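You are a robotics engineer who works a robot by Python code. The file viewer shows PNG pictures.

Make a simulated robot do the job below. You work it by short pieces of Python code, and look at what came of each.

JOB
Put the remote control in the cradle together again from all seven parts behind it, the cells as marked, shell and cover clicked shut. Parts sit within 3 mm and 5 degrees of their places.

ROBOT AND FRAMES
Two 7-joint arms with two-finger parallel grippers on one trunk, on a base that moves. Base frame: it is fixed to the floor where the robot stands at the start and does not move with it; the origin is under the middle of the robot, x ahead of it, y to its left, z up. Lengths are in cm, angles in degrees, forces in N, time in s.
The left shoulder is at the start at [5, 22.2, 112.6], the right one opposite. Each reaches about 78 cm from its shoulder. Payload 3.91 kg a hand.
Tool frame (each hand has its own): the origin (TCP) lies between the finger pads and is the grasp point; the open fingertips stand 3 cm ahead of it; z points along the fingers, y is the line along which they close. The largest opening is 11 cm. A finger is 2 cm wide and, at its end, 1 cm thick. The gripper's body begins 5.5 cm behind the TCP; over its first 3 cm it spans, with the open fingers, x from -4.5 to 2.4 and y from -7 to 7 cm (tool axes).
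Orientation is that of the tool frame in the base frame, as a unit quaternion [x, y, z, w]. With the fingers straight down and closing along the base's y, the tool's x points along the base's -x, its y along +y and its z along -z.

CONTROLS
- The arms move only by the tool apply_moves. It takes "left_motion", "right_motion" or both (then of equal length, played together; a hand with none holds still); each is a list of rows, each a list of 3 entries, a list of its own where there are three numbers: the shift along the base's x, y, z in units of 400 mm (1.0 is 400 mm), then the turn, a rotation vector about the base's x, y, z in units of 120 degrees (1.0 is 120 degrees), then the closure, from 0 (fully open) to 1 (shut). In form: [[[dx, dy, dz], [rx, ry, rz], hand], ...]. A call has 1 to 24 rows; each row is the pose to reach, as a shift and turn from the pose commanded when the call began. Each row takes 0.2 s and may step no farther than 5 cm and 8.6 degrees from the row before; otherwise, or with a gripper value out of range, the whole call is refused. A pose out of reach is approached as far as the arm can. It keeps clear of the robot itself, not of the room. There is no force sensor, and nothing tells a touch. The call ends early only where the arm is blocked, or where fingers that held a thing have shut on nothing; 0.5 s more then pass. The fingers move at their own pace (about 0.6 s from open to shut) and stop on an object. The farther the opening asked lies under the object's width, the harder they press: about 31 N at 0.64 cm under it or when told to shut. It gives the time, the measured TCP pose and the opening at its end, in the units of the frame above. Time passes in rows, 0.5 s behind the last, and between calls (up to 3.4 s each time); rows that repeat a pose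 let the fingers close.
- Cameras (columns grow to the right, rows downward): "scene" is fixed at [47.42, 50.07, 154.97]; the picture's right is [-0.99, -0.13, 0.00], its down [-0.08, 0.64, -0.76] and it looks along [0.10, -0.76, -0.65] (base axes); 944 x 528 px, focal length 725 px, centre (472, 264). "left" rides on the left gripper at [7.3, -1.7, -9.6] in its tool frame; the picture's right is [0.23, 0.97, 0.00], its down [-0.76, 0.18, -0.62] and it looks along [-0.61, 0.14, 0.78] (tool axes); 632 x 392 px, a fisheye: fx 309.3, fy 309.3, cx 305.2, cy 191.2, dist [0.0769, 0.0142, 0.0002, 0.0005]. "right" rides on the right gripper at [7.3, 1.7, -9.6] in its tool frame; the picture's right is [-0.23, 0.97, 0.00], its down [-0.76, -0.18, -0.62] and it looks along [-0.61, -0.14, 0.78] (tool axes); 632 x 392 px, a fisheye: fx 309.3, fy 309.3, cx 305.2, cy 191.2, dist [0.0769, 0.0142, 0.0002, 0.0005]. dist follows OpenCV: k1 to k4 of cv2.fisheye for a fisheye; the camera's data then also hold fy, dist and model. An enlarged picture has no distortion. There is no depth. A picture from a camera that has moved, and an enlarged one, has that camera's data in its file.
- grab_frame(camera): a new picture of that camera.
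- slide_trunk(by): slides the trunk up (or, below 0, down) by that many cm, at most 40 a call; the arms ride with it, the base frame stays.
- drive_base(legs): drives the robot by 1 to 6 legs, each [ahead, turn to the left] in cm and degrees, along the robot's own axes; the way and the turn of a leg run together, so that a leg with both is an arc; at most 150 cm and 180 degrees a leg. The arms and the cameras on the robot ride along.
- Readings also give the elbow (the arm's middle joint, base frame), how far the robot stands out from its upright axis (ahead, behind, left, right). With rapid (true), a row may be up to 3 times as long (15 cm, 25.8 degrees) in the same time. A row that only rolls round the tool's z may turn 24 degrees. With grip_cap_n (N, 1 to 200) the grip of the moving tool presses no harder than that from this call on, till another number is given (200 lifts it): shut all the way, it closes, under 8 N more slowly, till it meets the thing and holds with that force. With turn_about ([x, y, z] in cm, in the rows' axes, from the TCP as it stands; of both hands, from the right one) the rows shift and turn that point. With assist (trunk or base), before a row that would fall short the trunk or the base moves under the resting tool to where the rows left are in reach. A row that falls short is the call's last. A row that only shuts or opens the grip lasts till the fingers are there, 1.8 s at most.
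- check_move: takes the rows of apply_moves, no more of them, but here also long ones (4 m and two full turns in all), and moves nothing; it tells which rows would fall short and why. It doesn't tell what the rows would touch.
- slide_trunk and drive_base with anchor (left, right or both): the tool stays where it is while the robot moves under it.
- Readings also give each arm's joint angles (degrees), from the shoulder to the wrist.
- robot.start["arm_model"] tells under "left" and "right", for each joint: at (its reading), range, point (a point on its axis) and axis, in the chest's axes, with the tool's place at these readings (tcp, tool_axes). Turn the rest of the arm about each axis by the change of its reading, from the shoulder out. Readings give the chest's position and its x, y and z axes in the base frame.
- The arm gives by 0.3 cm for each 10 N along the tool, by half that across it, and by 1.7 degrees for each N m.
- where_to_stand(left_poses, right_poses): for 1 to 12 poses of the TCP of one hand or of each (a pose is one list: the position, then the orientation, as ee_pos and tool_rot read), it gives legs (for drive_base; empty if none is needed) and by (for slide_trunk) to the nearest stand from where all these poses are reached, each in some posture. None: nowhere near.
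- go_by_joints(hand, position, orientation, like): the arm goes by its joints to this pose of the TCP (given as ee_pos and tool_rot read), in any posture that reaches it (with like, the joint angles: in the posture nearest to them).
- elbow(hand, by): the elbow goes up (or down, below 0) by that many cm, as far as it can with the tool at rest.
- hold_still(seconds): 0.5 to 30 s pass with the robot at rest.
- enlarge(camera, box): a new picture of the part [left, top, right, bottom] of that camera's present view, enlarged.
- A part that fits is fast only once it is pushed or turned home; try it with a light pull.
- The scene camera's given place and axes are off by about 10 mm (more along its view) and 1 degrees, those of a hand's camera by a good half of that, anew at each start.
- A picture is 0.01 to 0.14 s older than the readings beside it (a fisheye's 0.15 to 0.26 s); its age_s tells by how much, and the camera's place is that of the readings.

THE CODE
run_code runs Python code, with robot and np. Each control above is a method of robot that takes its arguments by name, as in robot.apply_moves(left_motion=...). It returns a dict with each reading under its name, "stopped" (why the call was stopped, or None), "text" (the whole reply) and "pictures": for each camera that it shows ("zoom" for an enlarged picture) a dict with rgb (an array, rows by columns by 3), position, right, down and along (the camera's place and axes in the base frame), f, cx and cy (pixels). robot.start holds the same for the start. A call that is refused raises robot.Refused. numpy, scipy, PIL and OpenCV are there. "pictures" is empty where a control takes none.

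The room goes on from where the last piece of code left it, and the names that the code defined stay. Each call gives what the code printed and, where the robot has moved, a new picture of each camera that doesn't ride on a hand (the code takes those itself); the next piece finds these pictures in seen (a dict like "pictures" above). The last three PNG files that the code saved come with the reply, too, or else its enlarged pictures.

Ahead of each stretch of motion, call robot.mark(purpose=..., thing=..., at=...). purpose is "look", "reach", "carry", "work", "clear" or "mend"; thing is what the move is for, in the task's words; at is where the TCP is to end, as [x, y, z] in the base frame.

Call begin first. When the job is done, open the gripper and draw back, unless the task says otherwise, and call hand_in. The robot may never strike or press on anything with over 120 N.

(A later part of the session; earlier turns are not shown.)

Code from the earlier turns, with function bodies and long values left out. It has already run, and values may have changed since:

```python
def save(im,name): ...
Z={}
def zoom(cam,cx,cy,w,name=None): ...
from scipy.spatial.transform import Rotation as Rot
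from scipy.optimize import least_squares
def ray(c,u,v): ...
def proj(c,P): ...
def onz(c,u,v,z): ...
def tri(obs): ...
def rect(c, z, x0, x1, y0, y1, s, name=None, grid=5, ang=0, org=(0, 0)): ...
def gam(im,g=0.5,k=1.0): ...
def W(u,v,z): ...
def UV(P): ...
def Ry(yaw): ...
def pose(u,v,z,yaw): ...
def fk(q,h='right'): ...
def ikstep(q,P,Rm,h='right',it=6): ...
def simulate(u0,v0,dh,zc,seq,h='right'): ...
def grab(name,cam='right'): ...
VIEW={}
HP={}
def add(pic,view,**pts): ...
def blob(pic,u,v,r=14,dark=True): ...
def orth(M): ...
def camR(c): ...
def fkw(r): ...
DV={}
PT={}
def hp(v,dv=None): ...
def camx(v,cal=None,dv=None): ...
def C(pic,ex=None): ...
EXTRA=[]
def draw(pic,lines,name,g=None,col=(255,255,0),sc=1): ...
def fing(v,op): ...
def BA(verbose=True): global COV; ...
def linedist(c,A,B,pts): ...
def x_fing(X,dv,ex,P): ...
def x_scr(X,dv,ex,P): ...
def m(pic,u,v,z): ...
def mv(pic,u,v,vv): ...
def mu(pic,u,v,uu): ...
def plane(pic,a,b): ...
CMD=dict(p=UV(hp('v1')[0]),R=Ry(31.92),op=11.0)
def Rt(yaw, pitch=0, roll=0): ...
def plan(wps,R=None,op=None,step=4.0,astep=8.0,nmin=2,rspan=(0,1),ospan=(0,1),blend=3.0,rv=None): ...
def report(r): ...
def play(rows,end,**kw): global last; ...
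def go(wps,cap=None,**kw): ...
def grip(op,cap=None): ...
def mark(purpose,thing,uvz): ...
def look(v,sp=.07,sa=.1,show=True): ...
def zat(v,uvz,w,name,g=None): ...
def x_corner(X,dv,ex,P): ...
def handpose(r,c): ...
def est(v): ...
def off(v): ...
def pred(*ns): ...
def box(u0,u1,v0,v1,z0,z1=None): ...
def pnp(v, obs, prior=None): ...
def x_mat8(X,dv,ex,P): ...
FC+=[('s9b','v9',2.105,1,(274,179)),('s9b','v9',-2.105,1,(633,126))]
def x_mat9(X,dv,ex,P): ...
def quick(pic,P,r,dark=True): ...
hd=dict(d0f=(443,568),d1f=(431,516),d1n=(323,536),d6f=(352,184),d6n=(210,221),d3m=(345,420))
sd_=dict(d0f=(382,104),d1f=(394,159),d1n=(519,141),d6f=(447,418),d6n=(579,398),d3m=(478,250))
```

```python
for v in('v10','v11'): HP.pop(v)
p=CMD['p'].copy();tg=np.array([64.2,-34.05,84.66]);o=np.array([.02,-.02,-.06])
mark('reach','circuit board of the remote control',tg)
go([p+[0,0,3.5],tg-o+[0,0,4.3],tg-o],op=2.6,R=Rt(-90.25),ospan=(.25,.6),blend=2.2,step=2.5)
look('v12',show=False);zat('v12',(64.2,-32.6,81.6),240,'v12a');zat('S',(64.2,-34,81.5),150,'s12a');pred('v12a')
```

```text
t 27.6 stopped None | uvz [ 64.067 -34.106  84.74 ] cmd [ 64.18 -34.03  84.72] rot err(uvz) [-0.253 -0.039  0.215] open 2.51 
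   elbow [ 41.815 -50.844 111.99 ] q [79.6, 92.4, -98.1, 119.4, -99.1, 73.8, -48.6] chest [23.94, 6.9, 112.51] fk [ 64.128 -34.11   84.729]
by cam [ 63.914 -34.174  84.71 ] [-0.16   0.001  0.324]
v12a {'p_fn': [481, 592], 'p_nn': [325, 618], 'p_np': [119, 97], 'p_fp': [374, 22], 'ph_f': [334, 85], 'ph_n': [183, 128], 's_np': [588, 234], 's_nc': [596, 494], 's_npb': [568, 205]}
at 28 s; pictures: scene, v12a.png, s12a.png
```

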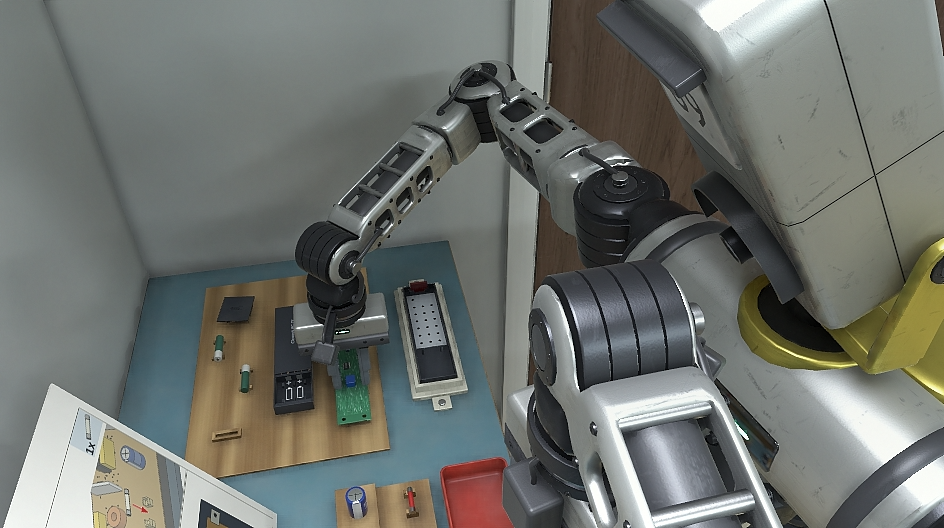

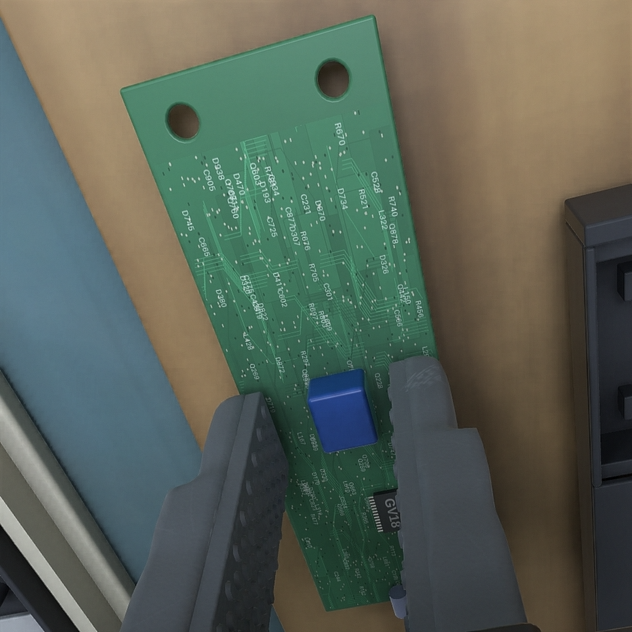

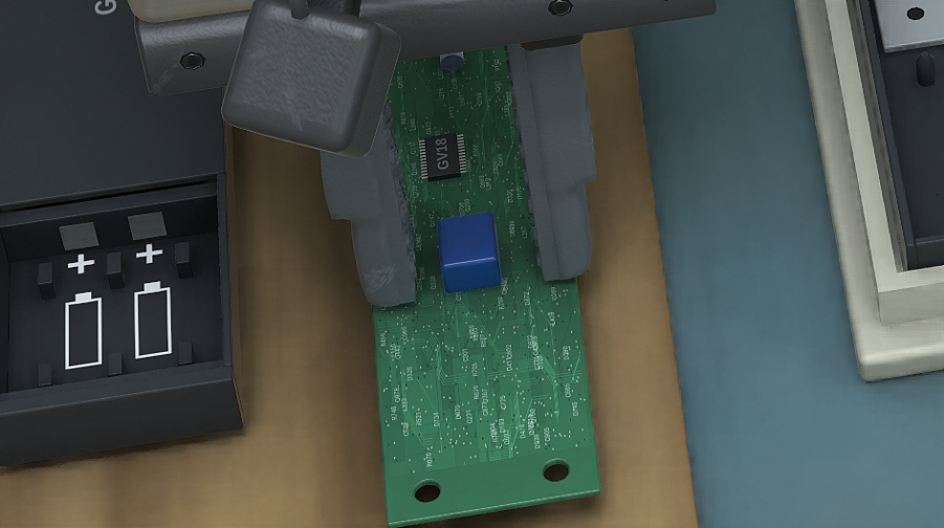

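```python
add('v12a','v12',p_np=(120,91),p_fp=(375,15),ph_f=(333,79),ph_n=(182.5,122),p_nn=(326,611),s_np=(587,228))
FC+=[('s12a','v12',1.255,1,(415,301)),('s12a','v12',-1.255,1,(545,282))]
BA(False);print(est('v12'),off('v12'))
hc=UV((PT['ph_f']+PT['ph_n'])/2);pc=UV((PT['pin_f9']+PT['pin_n9'])/2);e=est('v12')[0];print(hc,pc)
r=grip(0,cap=15)
if 0.9<r['right_opening']<1.5:
    p=CMD['p'].copy();tg=np.array([pc[0],e[1]+pc[1]-hc[1],e[2]+82.62-(hc[2]-.16)]);print(tg)
    mark('carry','circuit board of the remote control',tg-[0,0,.9])
    o=np.array([.06,.06,-.04])
    go([p+[0,0,4.5],tg-o+[0,0,3.2],tg-o],R=Rt(-90.25),blend=2.5,step=2.2)
look('v13',show=False);zat('v13',(52.65,-38,82.6),130,'v13a',(.7,1.6));zat('S',(52.7,-42,82.3),135,'s13a',(.7,1.5));zat('v13',(52.65,-47.5,82.6),110,'v13b',(.7,1.6))
```

```text
resid v12a p_nn [-0.782  2.886]
x_corner [ 0.7 -0.3  0.  -0.1  0.2  0.7  0.1 -2.6  0.7 -2.6  0.3  0.6 -0.4 -0.4  0.2 -0.1 -0.3 -0.7 -0.7  0.1  0.8 -0.8 -0.6  0.1  1.8  0.4 -0.4 -0.1  0.6 -0.5  1.3
 -0.1 -0.3 -0.2  1.1  0.  -0.1  0.3 -0.1 -0.3  0.7 -0.8  2.8 -0.4  0.2  0.2  0.3  0.6 -0.8  0.2  0.5 -0.3 -1.7  0.9  1.8 -3.1  0.7 -3.7]
x_scr [ 0.1  0.1  0.1 -0.3  0.1  0.1 -0.4  0.2]
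x_mat8 [-0.  0. -0. -0.  0.  0.]
x_mat9 [ 0.  -0.1]
cost 72.0 n 313 
S [-0.678  0.33   0.454 -0.548 -0.495  0.17 ] [0.143 0.115 0.138 0.065 0.068 0.074] 
M [ 0.268  0.573 -0.25   0.074 -0.491  0.58 ] [0.023 0.02  0.031 0.064 0.077 0.067] 
pt sd [0.043 0.051 0.045] {'w': 1.0, 'sa': 0.547, 'sy': 1.453, 'sz': -4.637, 'tip': 3.001, 'pad': 0.088, 'wc': 0.961}
v0 [-0.06  -0.058  0.031  0.181 -0.017  0.079]
v1 [-0.063 -0.062 -0.04  -0.021  0.047 -0.016]
v2 [ 0.039 -0.014  0.047 -0.009  0.004  0.006]
v3 [-0.012  0.088 -0.01   0.013  0.01  -0.007]
v4 [-0.022  0.027  0.079 -0.007 -0.025  0.01 ]
v7 [-0.04   0.034 -0.05   0.013 -0.002 -0.012]
v8 [ 0.054  0.033 -0.023  0.015 -0.004  0.001]
v9 [ 0.027 -0.03  -0.066 -0.035  0.036 -0.116]
v12 [ 0.012 -0.06   0.046 -0.034  0.004  0.009]
(array([ 64.01 , -34.195,  84.772]), array([-0.237, -0.005,  0.028])) [-0.17  -0.165  0.052]
[ 64.226 -28.264  81.452] [ 52.644 -37.382  82.339]
t 28.9 stopped None | uvz [ 64.067 -34.106  84.75 ] cmd [ 64.18 -34.03  84.72] rot err(uvz) [-0.093 -0.066  0.215] open 1.12 
   elbow [ 41.815 -50.844 111.99 ] q [79.5, 92.4, -98.1, 119.4, -99.1, 73.8, -48.6] chest [23.94, 6.9, 112.5] fk [ 64.083 -34.122  84.677]
[ 52.644 -43.313  86.1  ]
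t 32.0 stopped None | uvz [ 52.466 -43.47   86.02 ] cmd [ 52.584 -43.373  86.14 ] rot err(uvz) [-0.093 -0.066  0.215] open 1.12 
   elbow [ 25.632 -50.263 113.39 ] q [84.5, 124.2, -104.1, 128.8, -99.6, 73.6, -71.4] chest [23.94, 6.9, 112.54] fk [ 52.514 -43.403  86.041]
by cam [ 52.471 -43.584  86.082] [-0.168  0.011  0.207]
at 32 s; pictures: scene, v13a.png, s13a.png, v13b.png
```

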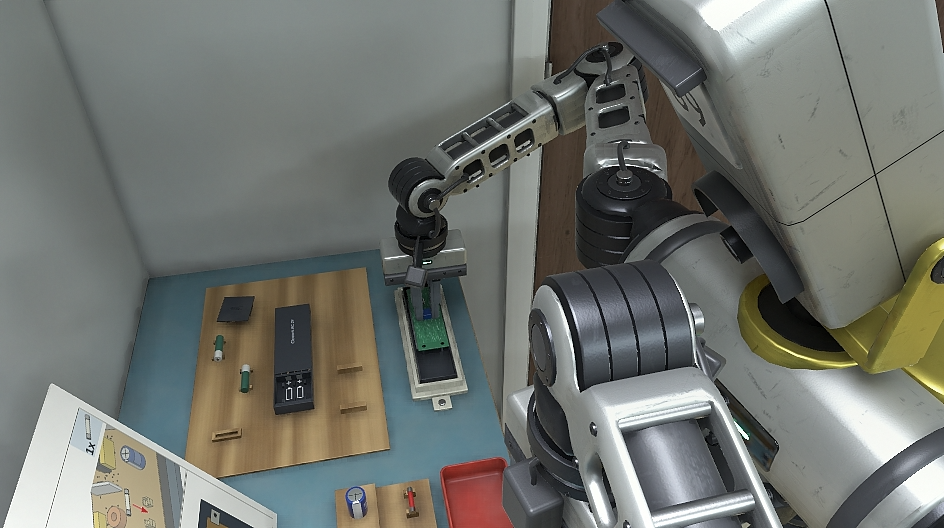

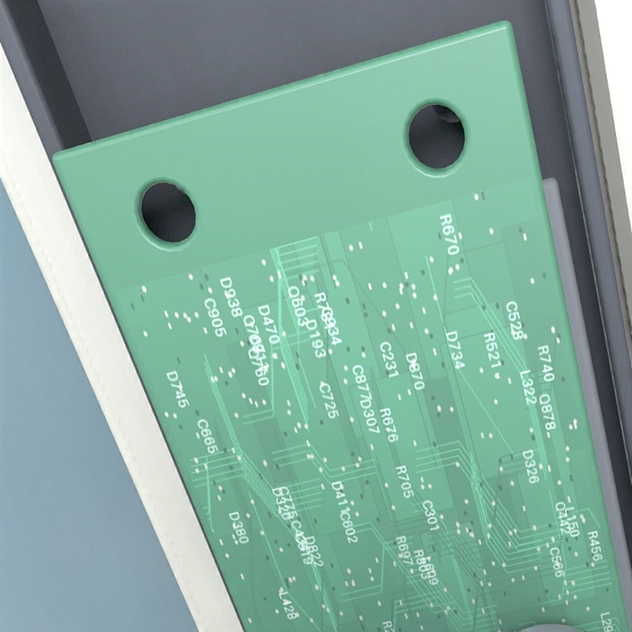

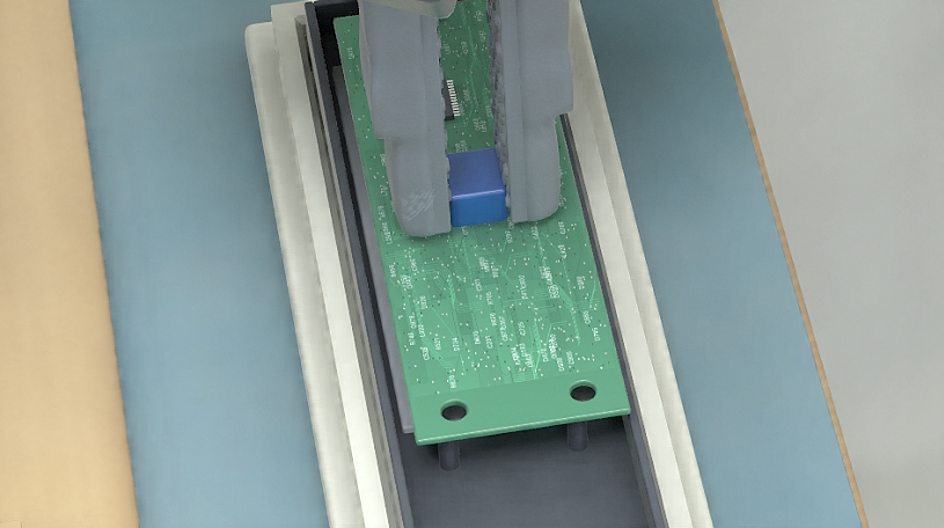

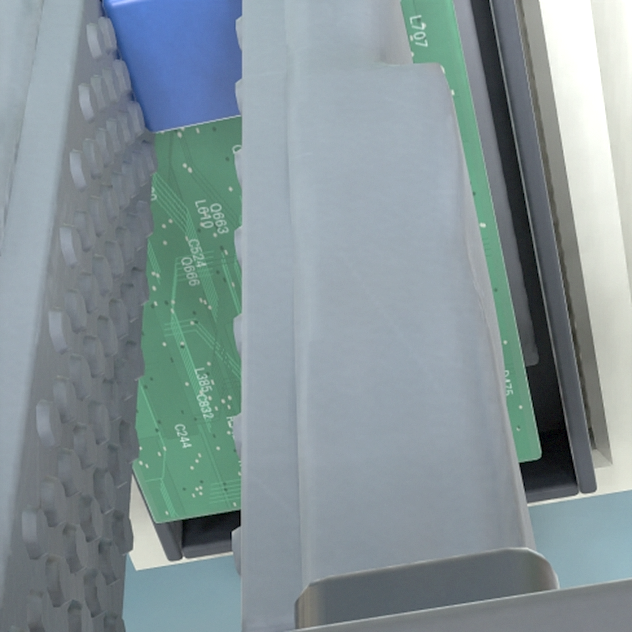

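```python
add('v13a','v13',ph_f13=(436,137),ph_n13=(166,213))
add('s13a','S',ph_f13=(454,411),ph_n13=(582.5,390.5),p_fn13=(333,18))
add('v13b','v13',p_fn13=(542,459),p_nn13=(155,523))
FC+=[('s13a','v13',.56,1,(451,231)),('s13a','v13',-.56,1,(511,222))]
def x_p13(X,dv,ex,P):
    o=[(np.linalg.norm(P[a+'13']-P[b+'13'])-np.linalg.norm(P[a]-P[b]))/.01 for a,b in[('ph_f','ph_n'),('ph_f','p_fn'),('ph_n','p_nn'),('p_fn','p_nn')]]
    return o+[(P['p_fn13'][2]-P['p_nn13'][2])/.03,(P['ph_f13'][2]-P['ph_n13'][2])/.02]
EXTRA.append(x_p13)
BA(False);print(est('v13'),off('v13'))
for k in('ph_f13','ph_n13','p_fn13','p_nn13','pin_f9','pin_n9'):print(k,UV(PT[k]))
zf=PT['h0f'][2];zr=PT['f_fn'][2]
print('pins now',m('s13a',449.5,464,zf),m('s13a',578,444,zf),'rim',m('v13b',598,491,zr),m('v13b',170,561,zr),'pin via hole',m('v13a',451,102,81.6), 'matcorner',m('v13a',556,177,81.7))
```

```text
resid v12a p_nn [-0.813  2.935]
x_corner [ 0.7 -0.3  0.  -0.   0.2  0.8  0.1 -2.7  0.6 -2.6  0.3  0.6 -0.4 -0.4  0.1 -0.1 -0.2 -0.7 -0.6  0.1  0.8 -0.7 -0.6  0.   1.8  0.4 -0.4 -0.1  0.5 -0.4  1.3
 -0.2 -0.4 -0.2  1.1  0.  -0.2  0.3 -0.1 -0.4  0.6 -0.8  2.9 -0.4  0.2  0.2  0.3  0.6 -0.8  0.2  0.5 -0.3 -1.8  1.   1.8 -3.1  0.7 -3.7 -0.7  0.4  0.4  0.4]
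x_scr [ 0.1  0.1  0.1 -0.3  0.1  0.1 -0.4  0.2]
x_mat8 [-0.  0. -0. -0.  0.  0.]
x_mat9 [ 0.  -0.1]
x_p13 [ 0.1 -0.1  0.   0.2 -0.3 -0.3]
cost 73.9 n 325 
S [-0.684  0.33   0.449 -0.557 -0.495  0.178] [0.141 0.113 0.135 0.064 0.068 0.072] 
M [ 0.265  0.573 -0.246  0.078 -0.486  0.576] [0.022 0.02  0.031 0.064 0.076 0.067] 
pt sd [0.041 0.05  0.044] {'w': 1.0, 'sa': 0.547, 'sy': 1.449, 'sz': -4.628, 'tip': 3.001, 'pad': 0.087, 'wc': 0.961}
v0 [-0.057 -0.064  0.043  0.178 -0.019  0.078]
v1 [-0.064 -0.067 -0.035 -0.024  0.045 -0.014]
v2 [ 0.041 -0.017  0.053 -0.014  0.007  0.007]
v3 [-0.011  0.083 -0.006  0.012  0.01  -0.007]
v4 [-0.017  0.021  0.089 -0.01  -0.03   0.011]
v7 [-0.035  0.028 -0.042  0.01  -0.004 -0.011]
v8 [ 0.059  0.027 -0.014  0.013 -0.005  0.002]
v9 [ 0.03  -0.034 -0.057 -0.033  0.029 -0.115]
v12 [ 0.015 -0.065  0.053 -0.034  0.004  0.008]
v13 [-0.023  0.037 -0.054  0.02   0.008  0.005]
(array([ 52.468, -43.459,  85.995]), array([-0.11 , -0.027, -0.034])) [-0.116 -0.086 -0.145]
ph_f13 [ 53.775 -37.576  82.86 ]
ph_n13 [ 51.174 -37.571  82.866]
p_fn13 [ 54.607 -49.745  82.884]
p_nn13 [ 50.333 -49.724  82.892]
pin_f9 [ 53.944 -37.396  82.344]
pin_n9 [ 51.346 -37.384  82.347]
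pins now [ 53.954 -37.412  81.525] [ 51.343 -37.427  81.525] rim [ 55.148 -50.941  82.393] [ 50.15  -50.938  82.393] pin via hole [ 53.903 -37.494  81.6  ] matcorner [ 54.76  -38.351  81.7  ]
at 32 s; pictures: none, as the robot has not moved
```

```python
go([CMD['p']+[.18,.18,-.17]],step=.4)
look('v14',show=False);zat('v14',(52.8,-37.8,82.5),130,'v14a',(.7,1.6));zat('S',(52.7,-40,82.3),80,'s14a',(.7,1.5))
```

```text
t 32.7 stopped None | uvz [ 52.743 -43.248  85.98 ] cmd [ 52.764 -43.193  85.97 ] rot err(uvz) [-0.253 -0.039  0.215] open 1.12 
   elbow [ 26.076 -50.48  113.36 ] q [84.4, 123.4, -104.3, 128.7, -99.9, 73.3, -70.6] chest [23.94, 6.9, 112.54] fk [ 52.802 -43.217  85.893]
by cam [ 52.763 -43.309  85.786] [-0.197  0.026  0.263]
at 33 s; pictures: scene, v14a.png, s14a.png
```

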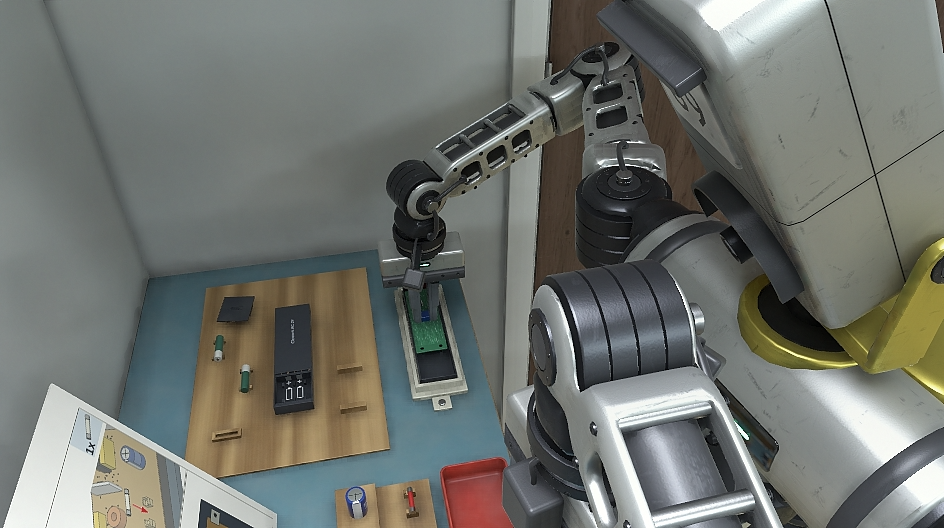

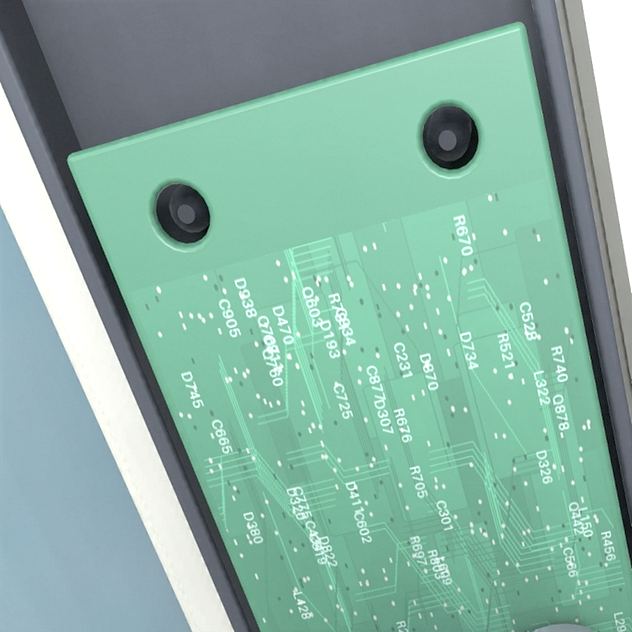

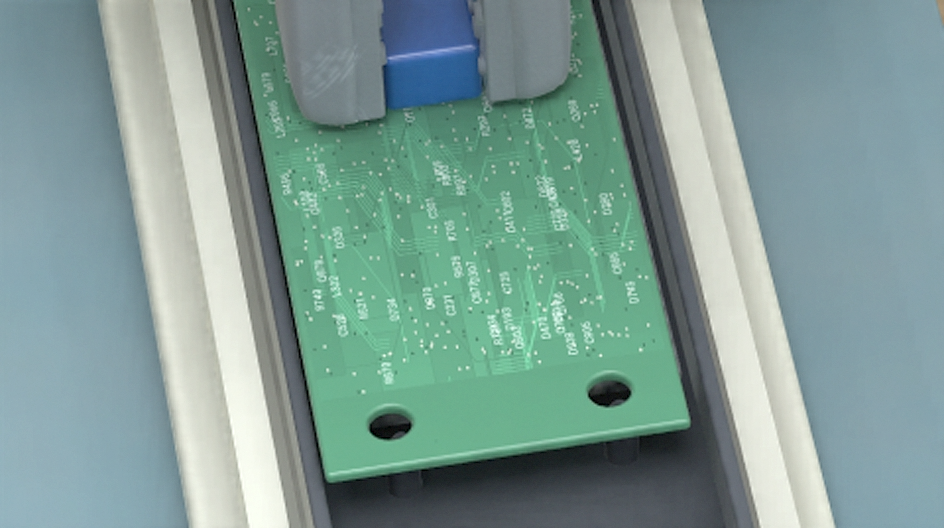

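```python
dh=(m('v14a',450,137,82.72)+m('v14a',181,214.5,82.72))/2-(m('v14a',447.5,139.5,82.345)+m('v14a',185,214,82.345))/2
print(dh,m('s14a',390,422,82.72),m('s14a',609,390,82.72))
p=CMD['p'];d=np.array([-dh[0],-dh[1],0])*.8
go([p+d+[0,0,-.2],p+d+[0,0,-.8]],step=.35,blend=.1)
look('v15',show=False);zat('v15',(52.8,-42,82),240,'v15a',(.7,1.6));zat('S',(52.7,-40,82.3),80,'s15a',(.7,1.5))
```

```text
[0.061 0.059 0.375] [ 54.076 -37.324  82.72 ] [ 51.483 -37.309  82.72 ]
t 33.9 stopped None | uvz [ 52.777 -43.334  85.02 ] cmd [ 52.715 -43.241  85.17 ] rot err(uvz) [-0.253 -0.039  0.215] open 1.12 
   elbow [ 26.542 -50.661 113.68 ] q [84.0, 122.9, -105.8, 128.1, -100.8, 71.7, -70.4] chest [23.94, 6.89, 112.55] fk [ 52.746 -43.325  85.113]
by cam [ 52.586 -43.356  85.09 ] [-0.171 -0.051  0.24 ]
at 34 s; pictures: scene, v15a.png, s15a.png
```

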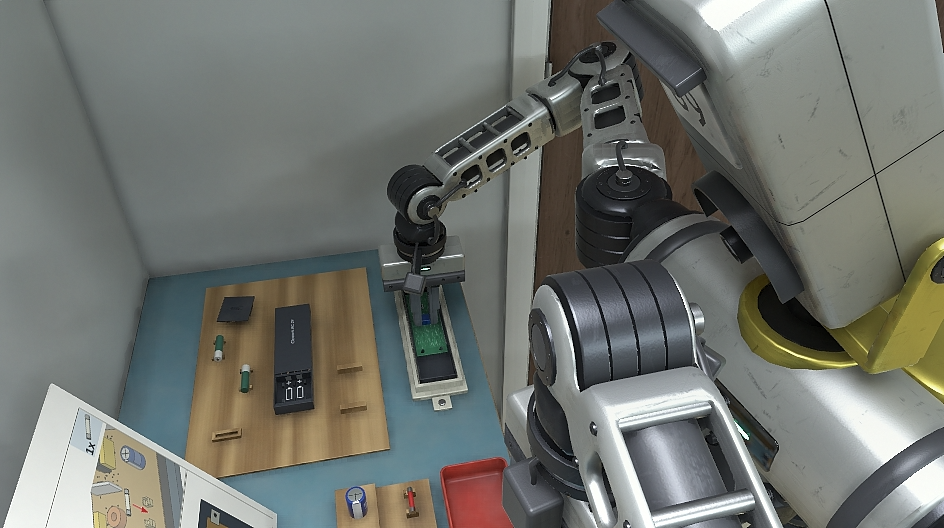

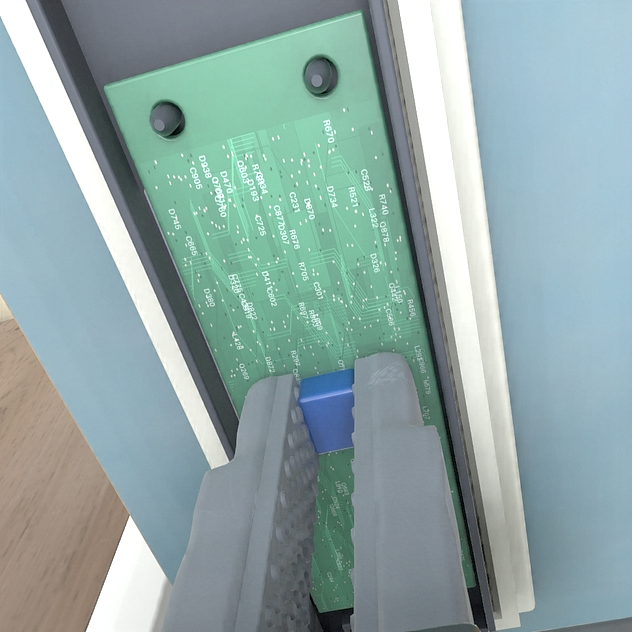

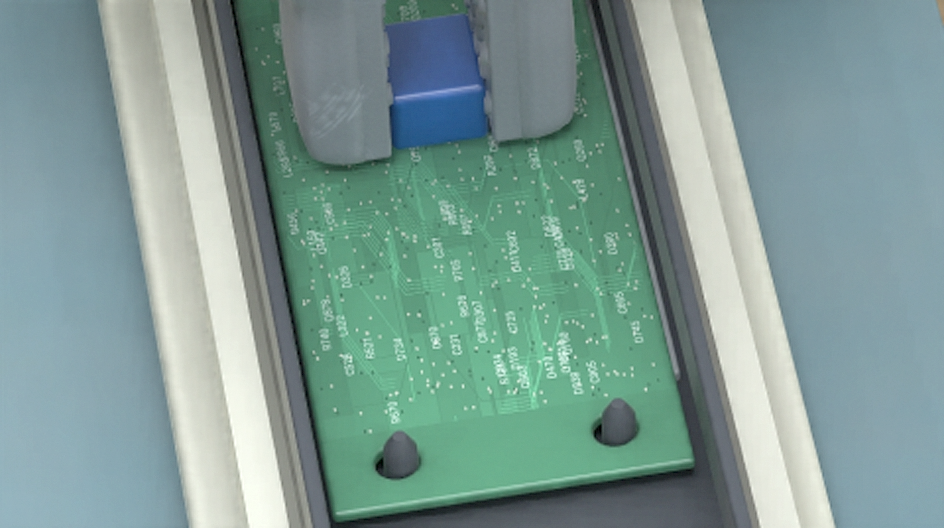

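```python
for v in('v14','v15'): HP.pop(v)
for k in('s_fn','s_nn','s_fp','s_np','s_fc','s_npb','plus_f','plus_n'):print(k,UV(PT[k]))
sc=np.mean([UV(PT[k]) for k in('s_fn','s_nn','s_fp','s_np')],0);print(sc)
p=CMD['p'].copy()
mark('clear','circuit board of the remote control',p+[0,0,3])
grip(1.9)
tg=np.array([sc[0],-39.9,sc[2]-1.05+3]);o=np.array([-.03,-.08,-.05])
mark('reach','rear shell of the remote control',tg)
go([p+[0,0,4],tg-o+[0,0,4.8],tg-o],op=6.6,R=Rt(-90.45),ospan=(.25,.6),blend=2.4,step=3)
look('v16');zat('v16',(71.7,-35,82),190,'v16a',(.7,1.6));zat('S',(52.7,-43,82),170,'s16a',(.7,1.5));pred('v16a')
```

```text
s_fn [ 74.093 -50.286  82.301]
s_nn [ 69.112 -50.249  82.295]
s_fp [ 74.173 -31.32   82.3  ]
s_np [ 69.203 -31.299  82.298]
s_fc [ 74.151 -37.121  82.296]
s_npb [ 69.225 -31.288  80.738]
plus_f [ 72.447 -36.366  80.937]
plus_n [ 70.997 -36.358  80.937]
[ 71.645 -40.788  82.299]
t 34.5 stopped None | uvz [ 52.774 -43.343  85.   ] cmd [ 52.715 -43.241  85.17 ] rot err(uvz) [-0.253 -0.039  0.215] open 1.94 
   elbow [ 26.542 -50.661 113.68 ] q [84.0, 122.9, -105.8, 128.1, -100.8, 71.7, -70.4] chest [23.94, 6.9, 112.55] fk [ 52.749 -43.315  85.113]
t 37.4 stopped None | uvz [ 71.691 -39.883  84.12 ] cmd [ 71.675 -39.82   84.299] rot err(uvz) [-0.066  0.094 -0.158] open 6.71 
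   elbow [ 45.995 -49.364 111.48 ] q [79.2, 84.7, -96.0, 95.9, -92.8, 73.6, -64.7] chest [23.91, 6.89, 112.59] fk [ 71.656 -39.834  84.194]
by cam [ 71.695 -39.959  84.242] [-0.089  0.01  -0.124]
v16a {'p_fn': [161, 617], 's_fc': [557, 357], 's_nc': [219, 437], 'plus_f': [425, 300], 'plus_n': [331, 324], 'mk_f': [387, 68], 'mk_n': [227, 116]}
at 37 s; pictures: scene, v16.png, v16a.png, s16a.png
```

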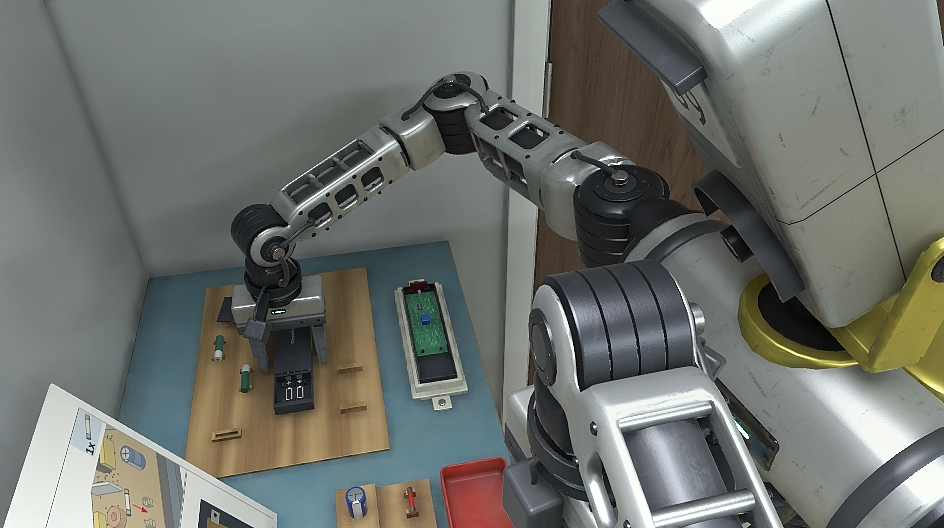

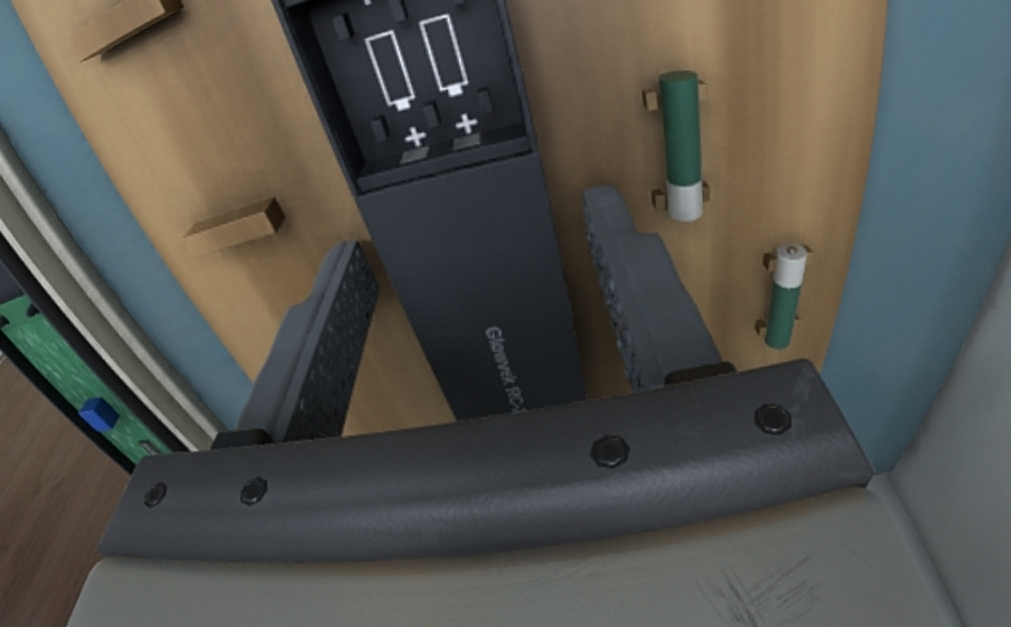

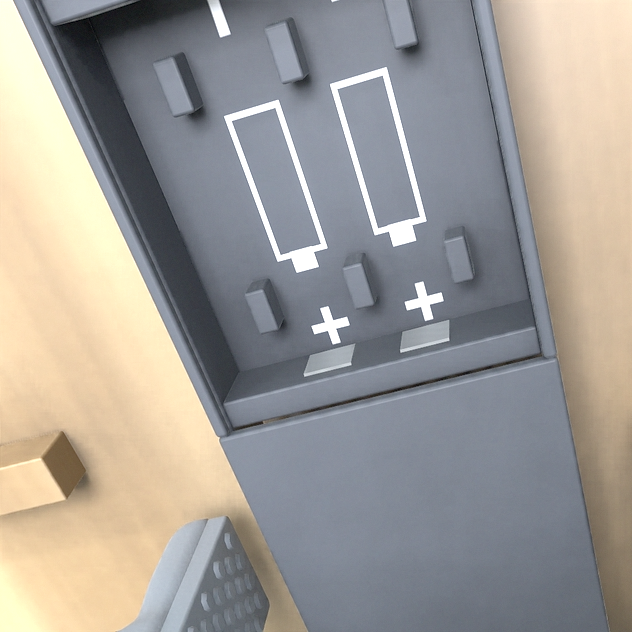

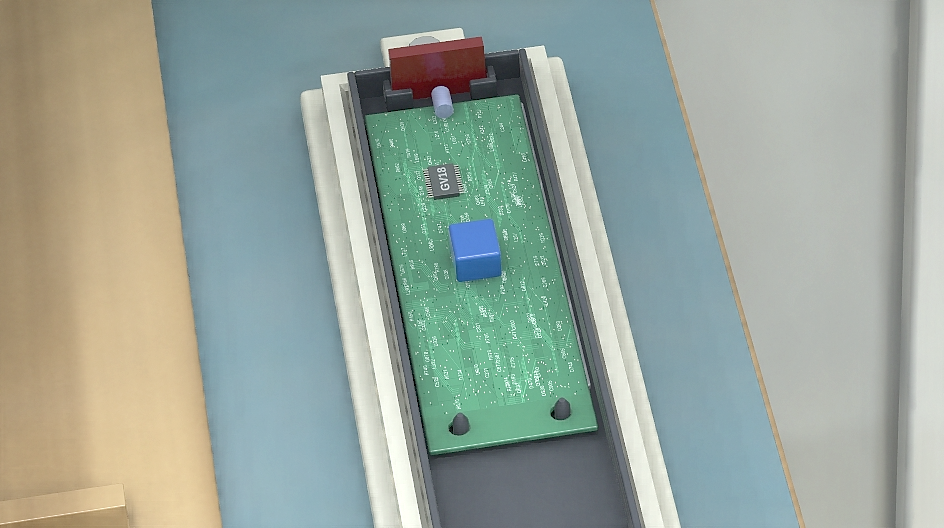

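```python
zat('v16',(79.8,-41,81),190,'v16b')
zoom('scene',418,290,56,'slot2');VIEW['slot2']='S';save(gam(Z['slot2']['rgb'],.7,2.0),'slot2.png')
zoom('scene',437,380,70,'tail2');VIEW['tail2']='S';save(gam(Z['tail2']['rgb'],.7,1.6),'tail2.png');pred('v16b','slot2','tail2')
```

```text
v16b {'cell2p': [369, 398], 'cell1m': [175, 109]}
slot2 {'scr_n': [448, 152], 'h0f': [381, 452], 'f_fn': [219, 228], 'f_nn': [734, 158], 'k_fn': [144, 235], 'k_nn': [794, 149], 'd0f8': [364, 333], 'd1f8': [389, 454], 'd1n8': [667, 412], 'p_fn13': [288, 264], 'p_nn13': [736, 203]}
tail2 {'f_fp': [239, 270], 'f_np': [736, 193], 'k_fp': [184, 371], 'k_np': [816, 272]}
at 37 s; pictures: v16b.png, slot2.png, tail2.png
```

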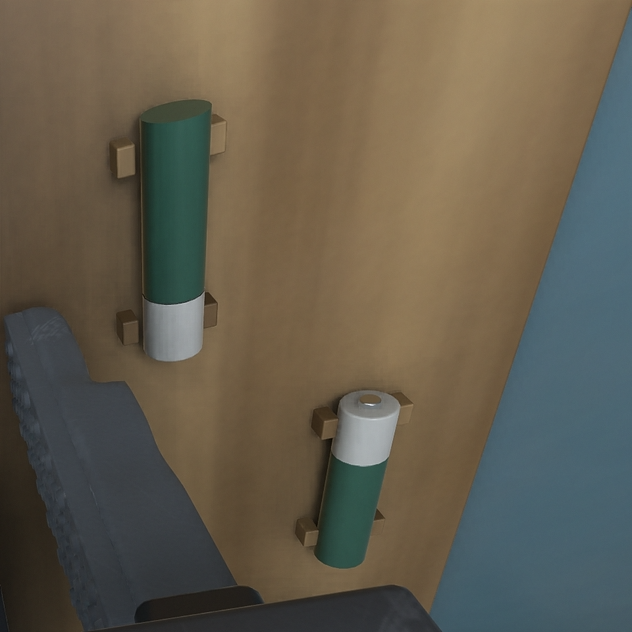

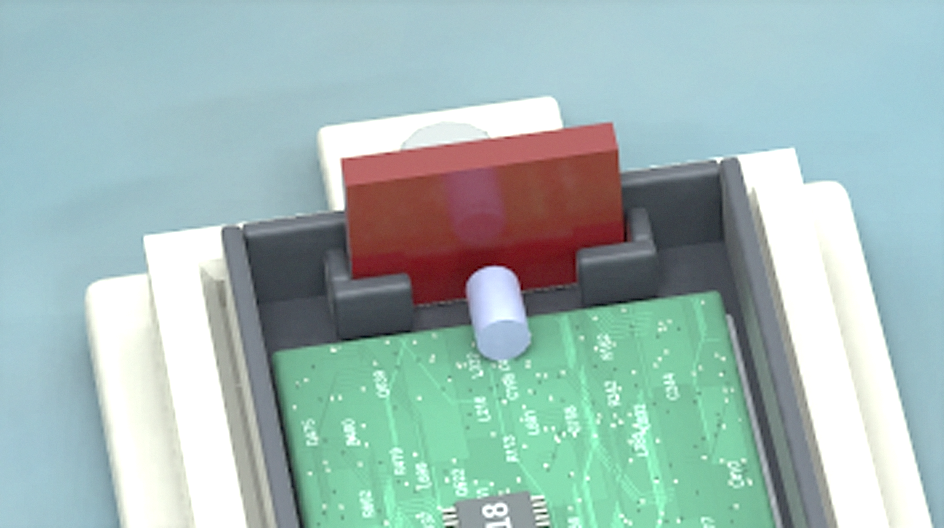

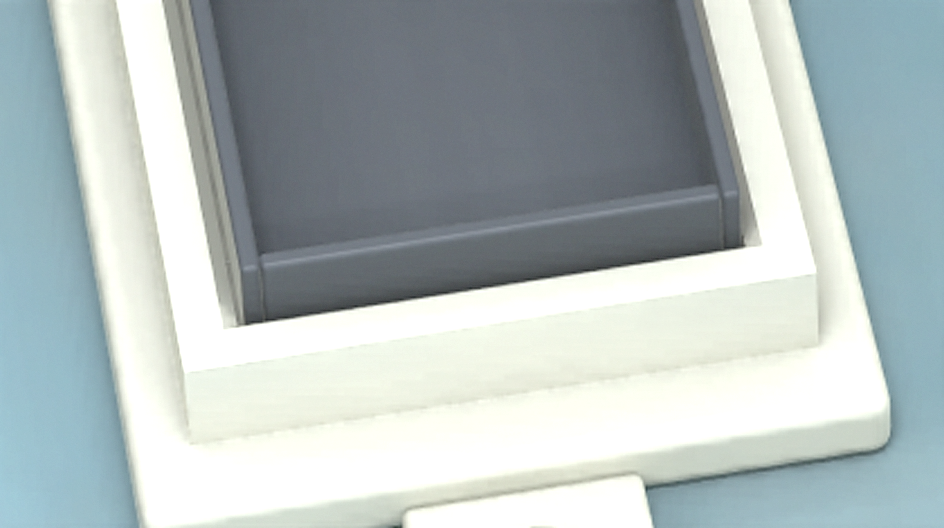

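```python
add('v16a','v16',s_fc=(556,357),s_nc=(219,438),plus_f=(424,301),plus_n=(330.5,325),mk_f=(386,70),mk_n=(227,118))
add('v16b','v16',cell1m=(176,111),cell2p=(370,399))
BA(False);e=est('v16')[0];print(est('v16'),off('v16'))
fc=np.mean([UV(PT[k]) for k in('f_fn','f_nn','f_fp','f_np')],0)+[-.03,0,0];sc=np.mean([UV(PT[k]) for k in('s_fn','s_nn','s_fp','s_np')],0);hs=sc[2]-PT['s_npb'][2];print(fc,sc,hs)
r=grip(0,cap=200)
if 4.5<r['right_opening']<5.1:
    p=CMD['p'].copy();seat=np.array([fc[0],e[1]+fc[1]-sc[1],e[2]+fc[2]+hs-sc[2]]);print(seat)
    mark('carry','rear shell of the remote control',seat)
    o=np.array([-.04,-.09,-.1]);tg=seat+[0,0,1.1]
    go([p+[0,0,6],tg-o+[0,0,3.2],tg-o],R=Rt(-90.35),blend=3,step=2.6)
look('v17');zat('v17',(52.65,-35.8,84.6),190,'v17a',(.7,1.6));zat('S',(52.7,-40,83.5),170,'s17a',(.7,1.5))
```

```text
resid v12a p_nn [-0.789  2.929]
x_corner [ 0.7 -0.3 -0.  -0.   0.2  0.8  0.1 -2.7  0.6 -2.6  0.3  0.6 -0.4 -0.4  0.2 -0.1 -0.2 -0.7 -0.7  0.1  0.8 -0.7 -0.6  0.   1.8  0.4 -0.4 -0.1  0.5 -0.4  1.3
 -0.2 -0.4 -0.2  1.1  0.  -0.2  0.3 -0.1 -0.4  0.6 -0.8  2.8 -0.4  0.2  0.2  0.3  0.6 -0.8  0.2  0.5 -0.3 -1.8  1.   1.8 -3.1  0.7 -3.7 -0.7  0.4  0.4  0.4]
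x_scr [ 0.1  0.1  0.1 -0.3  0.1  0.1 -0.4  0.2]
x_mat8 [-0.  0. -0.  0.  0.  0.]
x_mat9 [ 0.  -0.1]
x_p13 [ 0.1 -0.1  0.   0.2 -0.3 -0.3]
cost 75.1 n 341 
S [-0.69   0.325  0.455 -0.554 -0.497  0.181] [0.14  0.112 0.133 0.063 0.066 0.072] 
M [ 0.264  0.576 -0.246  0.089 -0.483  0.581] [0.022 0.019 0.031 0.062 0.075 0.066] 
pt sd [0.04  0.049 0.043] {'w': 1.0, 'sa': 0.547, 'sy': 1.461, 'sz': -4.646, 'tip': 3.001, 'pad': 0.087, 'wc': 0.961}
v0 [-0.055 -0.058  0.043  0.18  -0.023  0.077]
v1 [-0.064 -0.069 -0.038 -0.016  0.044 -0.009]
v2 [ 0.042 -0.02   0.054 -0.013  0.003  0.008]
v3 [-0.01   0.081 -0.006  0.012  0.01  -0.007]
v4 [-0.017  0.021  0.092 -0.011 -0.036  0.012]
v7 [-0.035  0.027 -0.04   0.01  -0.004 -0.01 ]
v8 [ 0.059  0.025 -0.013  0.013 -0.005  0.004]
v9 [ 0.029 -0.034 -0.053 -0.032  0.026 -0.112]
v12 [ 0.014 -0.066  0.055 -0.034  0.004  0.009]
v13 [-0.023  0.036 -0.052  0.02   0.008  0.007]
v16 [ 0.001  0.011 -0.011  0.001  0.027 -0.015]
(array([ 71.69 , -39.894,  84.173]), array([-0.067,  0.077, -0.606])) [ 0.015 -0.074 -0.126]
[ 52.654 -41.465  82.397] [ 71.645 -40.79   82.3  ] 1.5599983748241186
t 38.3 stopped None | uvz [ 71.691 -39.883  84.13 ] cmd [ 71.675 -39.82   84.299] rot err(uvz) [-0.16   0.027 -0.158] open 4.91 
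   elbow [ 45.995 -49.364 111.48 ] q [79.2, 84.7, -95.9, 95.9, -92.9, 73.6, -64.7] chest [23.91, 6.89, 112.59] fk [ 71.713 -39.848  84.246]
[ 52.654 -40.568  85.83 ]
t 41.5 stopped None | uvz [ 52.759 -40.408  86.91 ] cmd [ 52.694 -40.478  87.03 ] rot err(uvz) [-0.16   0.027  0.155] open 4.91 
   elbow [ 26.9   -50.605 113.29 ] q [85.6, 122.2, -103.5, 133.6, -100.4, 76.1, -64.4] chest [23.96, 6.76, 112.63] fk [ 52.715 -40.574  86.916]
by cam [ 52.703 -40.499  86.951] [-0.076  0.042  0.271]
at 41 s; pictures: scene, v17.png, v17a.png, s17a.png
```

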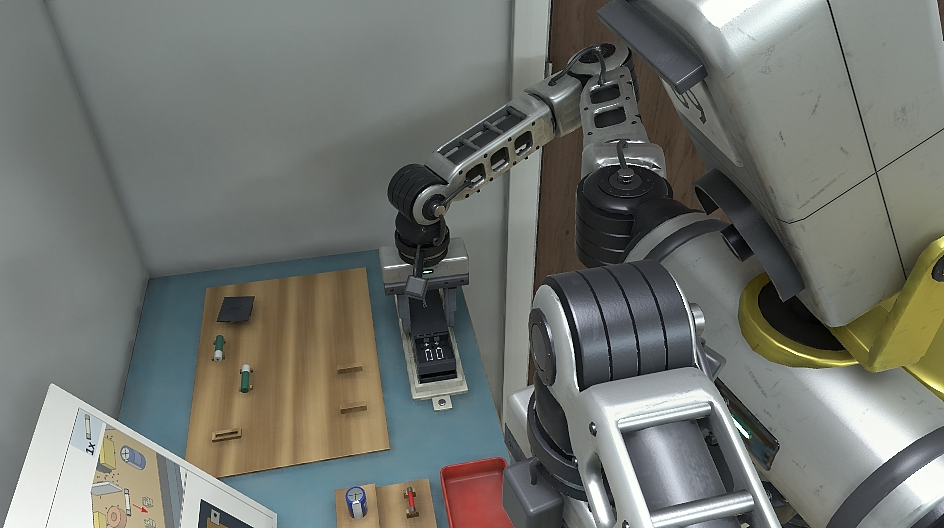

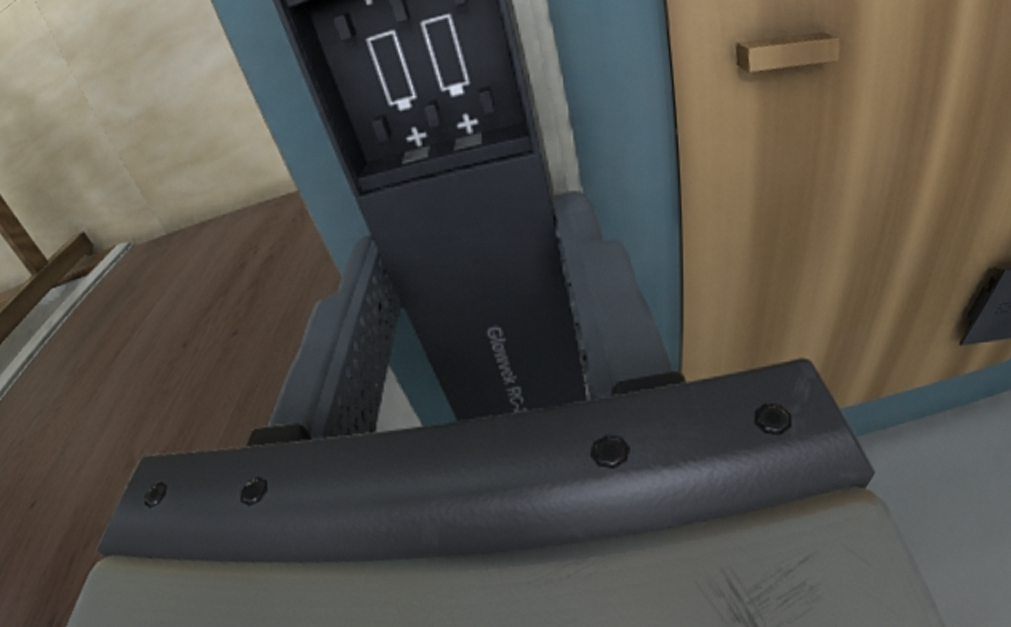

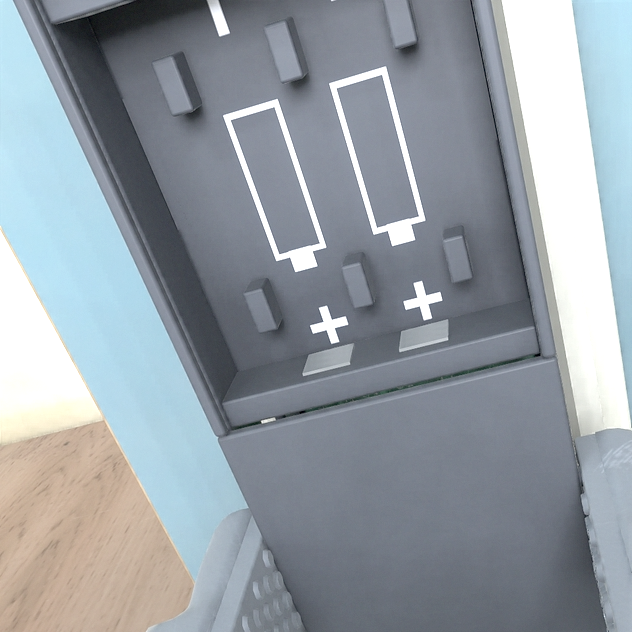

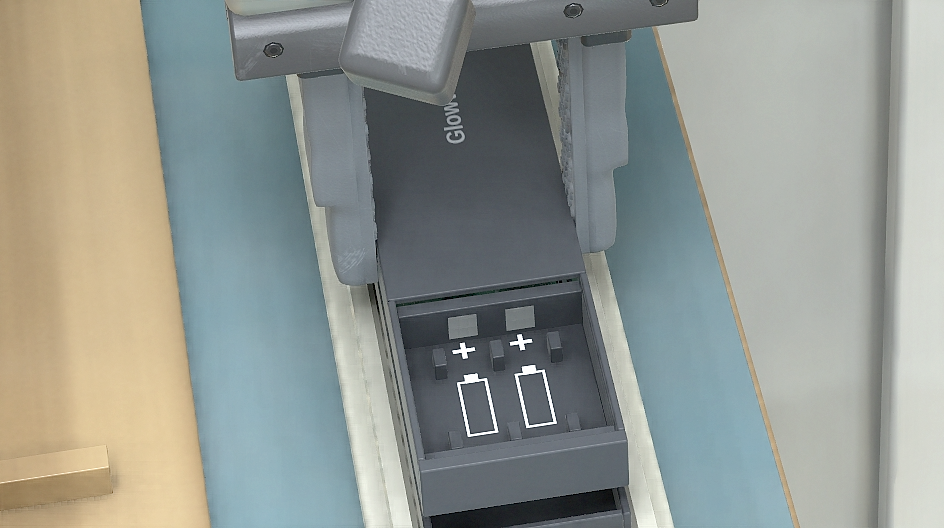

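```python
zat('S',(52.7,-34,83.5),90,'s17b',(.7,1.7));zat('S',(52.7,-45,85),90,'s17c',(.7,1.7));zat('v17',(78,-52,81),70,'v17b',(.7,1.6));pred('v17b')
```

```text
v17b {'s_fn': [255, 335], 'c_fn': [608, 446], 'c_nn': [308, 462], 'c_np': [575, 192], 'b_fn': [605, 527]}
at 41 s; pictures: s17b.png, s17c.png, v17b.png
```

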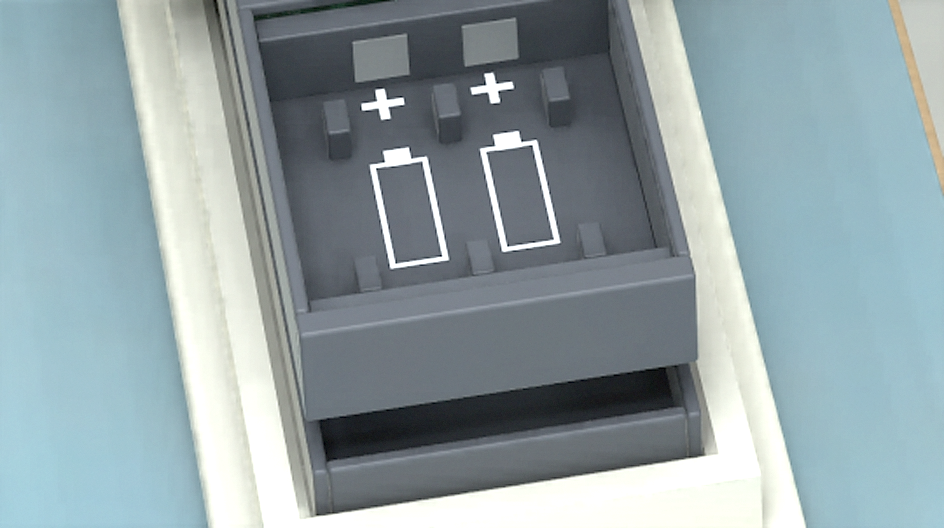

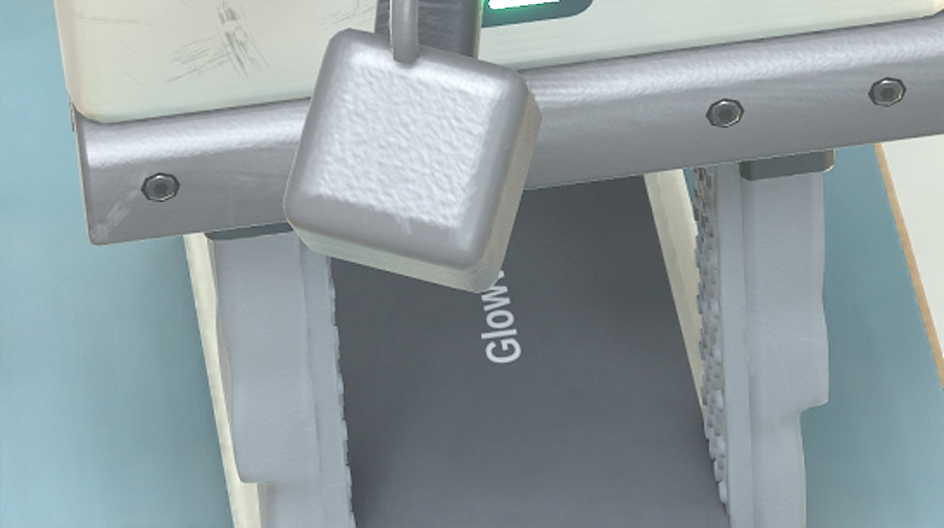

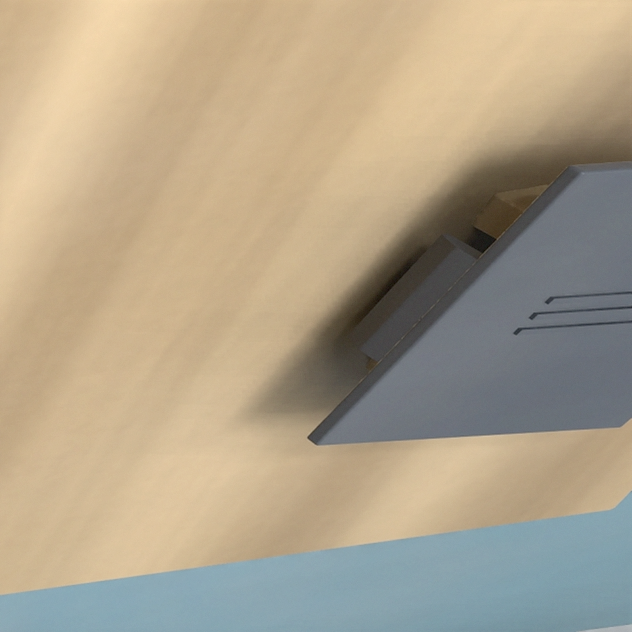

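```python
SH={k:PT[k].copy() for k in('s_fn','s_nn','s_fp','s_np','s_fc','s_nc','plus_f','plus_n','mk_f','mk_n','s_npb','s_fpb')};SHc=W(*sc)
def fitrigid(M,c0,v,obs,land,lines,x0,rp=(1,1,3)):
    def T(x,P): return Rot.from_rotvec(np.radians(W(*x[3:6]))).apply(P-c0)+W(*x[:3])
    def f(x):
        ex={v:camx(v,None,{v:x[6:]}),'S':camx('S')};r=[]
        for pic,k,uv in obs: r.append((proj(C(pic,ex[VIEW[pic]]),T(x,M[k]))[0]-uv)/1.3)
        for pic,k,uv in land: r.append((proj(C(pic,ex[v]),PT[k])[0]-uv)/2.5)
        for pic,a,b,pts in lines: r.append(linedist(C(pic,ex[VIEW[pic]]),T(x,M[a]),T(x,M[b]),pts)/1.3)
        return np.concatenate(r+[x[3:6]/rp,x[6:]/np.repeat(HP[v][2:],3)])
    s=least_squares(f,np.r_[x0,np.zeros(9)]);DV[v]=s.x[6:]
    print('res',np.round(s.fun,1));print('centre',s.x[:3],'rot(u,v,z)',s.x[3:6],'sd',np.sqrt(np.diag(np.linalg.inv(s.jac.T@s.jac)))[:6],'\nhand',est(v),off(v))
    return {k:UV(T(s.x,P)) for k,P in M.items()},s.x
ho=[('v17a',k,uv) for k,uv in dict(s_fc=(555.5,356.5),s_nc=(218,437),plus_f=(423,300.5),plus_n=(329.5,324.5),mk_f=(385,69),mk_n=(225.5,117)).items()]
so=[('s17b',k,uv) for k,uv in dict(plus_f=(383,104),plus_n=(492,88),mk_f=(391,267),mk_n=(559,242),s_fp=(300,336),s_np=(694,275),s_fpb=(307,422),s_npb=(698,359)).items()]
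Q,x=fitrigid(SH,SHc,'v17',ho+so,[('v17b','c_nn',(319,445)),('v17b','c_fn',(620,427)),('v17b','c_np',(581,170)),('v17b','b_fn',(615,509))],[('s17c','s_nn','s_np',[(643,177),(690,375),(724,520)])],[52.65,-41.4,85])
for k in('fn','nn','fp','np'): print(k,Q['s_'+k],UV(PT['f_'+k])+[-.03,0,0])
```

```text
res [-0.4 -1.2  0.5  0.1 -0.3 -0.6 -0.2 -0.4  0.   0.3  0.3  0.6 -0.6  0.1 -0.2 -0.4  0.4  0.3 -0.4 -0.6  0.3  0.4  0.2 -0.5 -0.  -0.4 -1.4  0.6 -1.   0.6 -0.7
  0.6  1.4  1.2 -0.2  0.5 -0.8  0.6  2.   0.   0.4  0.  -0.2 -1.   0.1 -0.6 -2.  -3.5]
centre [ 52.689 -41.469  84.96 ] rot(u,v,z) [0.033 0.43  0.138] sd [0.009 0.038 0.045 0.193 0.227 0.07 ] 
hand (array([ 52.69 , -40.541,  86.932]), array([-0.235, -0.137, -0.485])) [-0.004 -0.062 -0.098]
fn [ 55.16  -50.961  84.939] [ 55.109 -50.942  82.397]
nn [ 50.178 -50.936  84.97 ] [ 50.152 -50.931  82.398]
fp [ 55.194 -31.995  84.947] [ 55.155 -31.997  82.398]
np [ 50.223 -31.986  84.983] [ 50.198 -31.989  82.395]
at 41 s; pictures: none, as the robot has not moved
```

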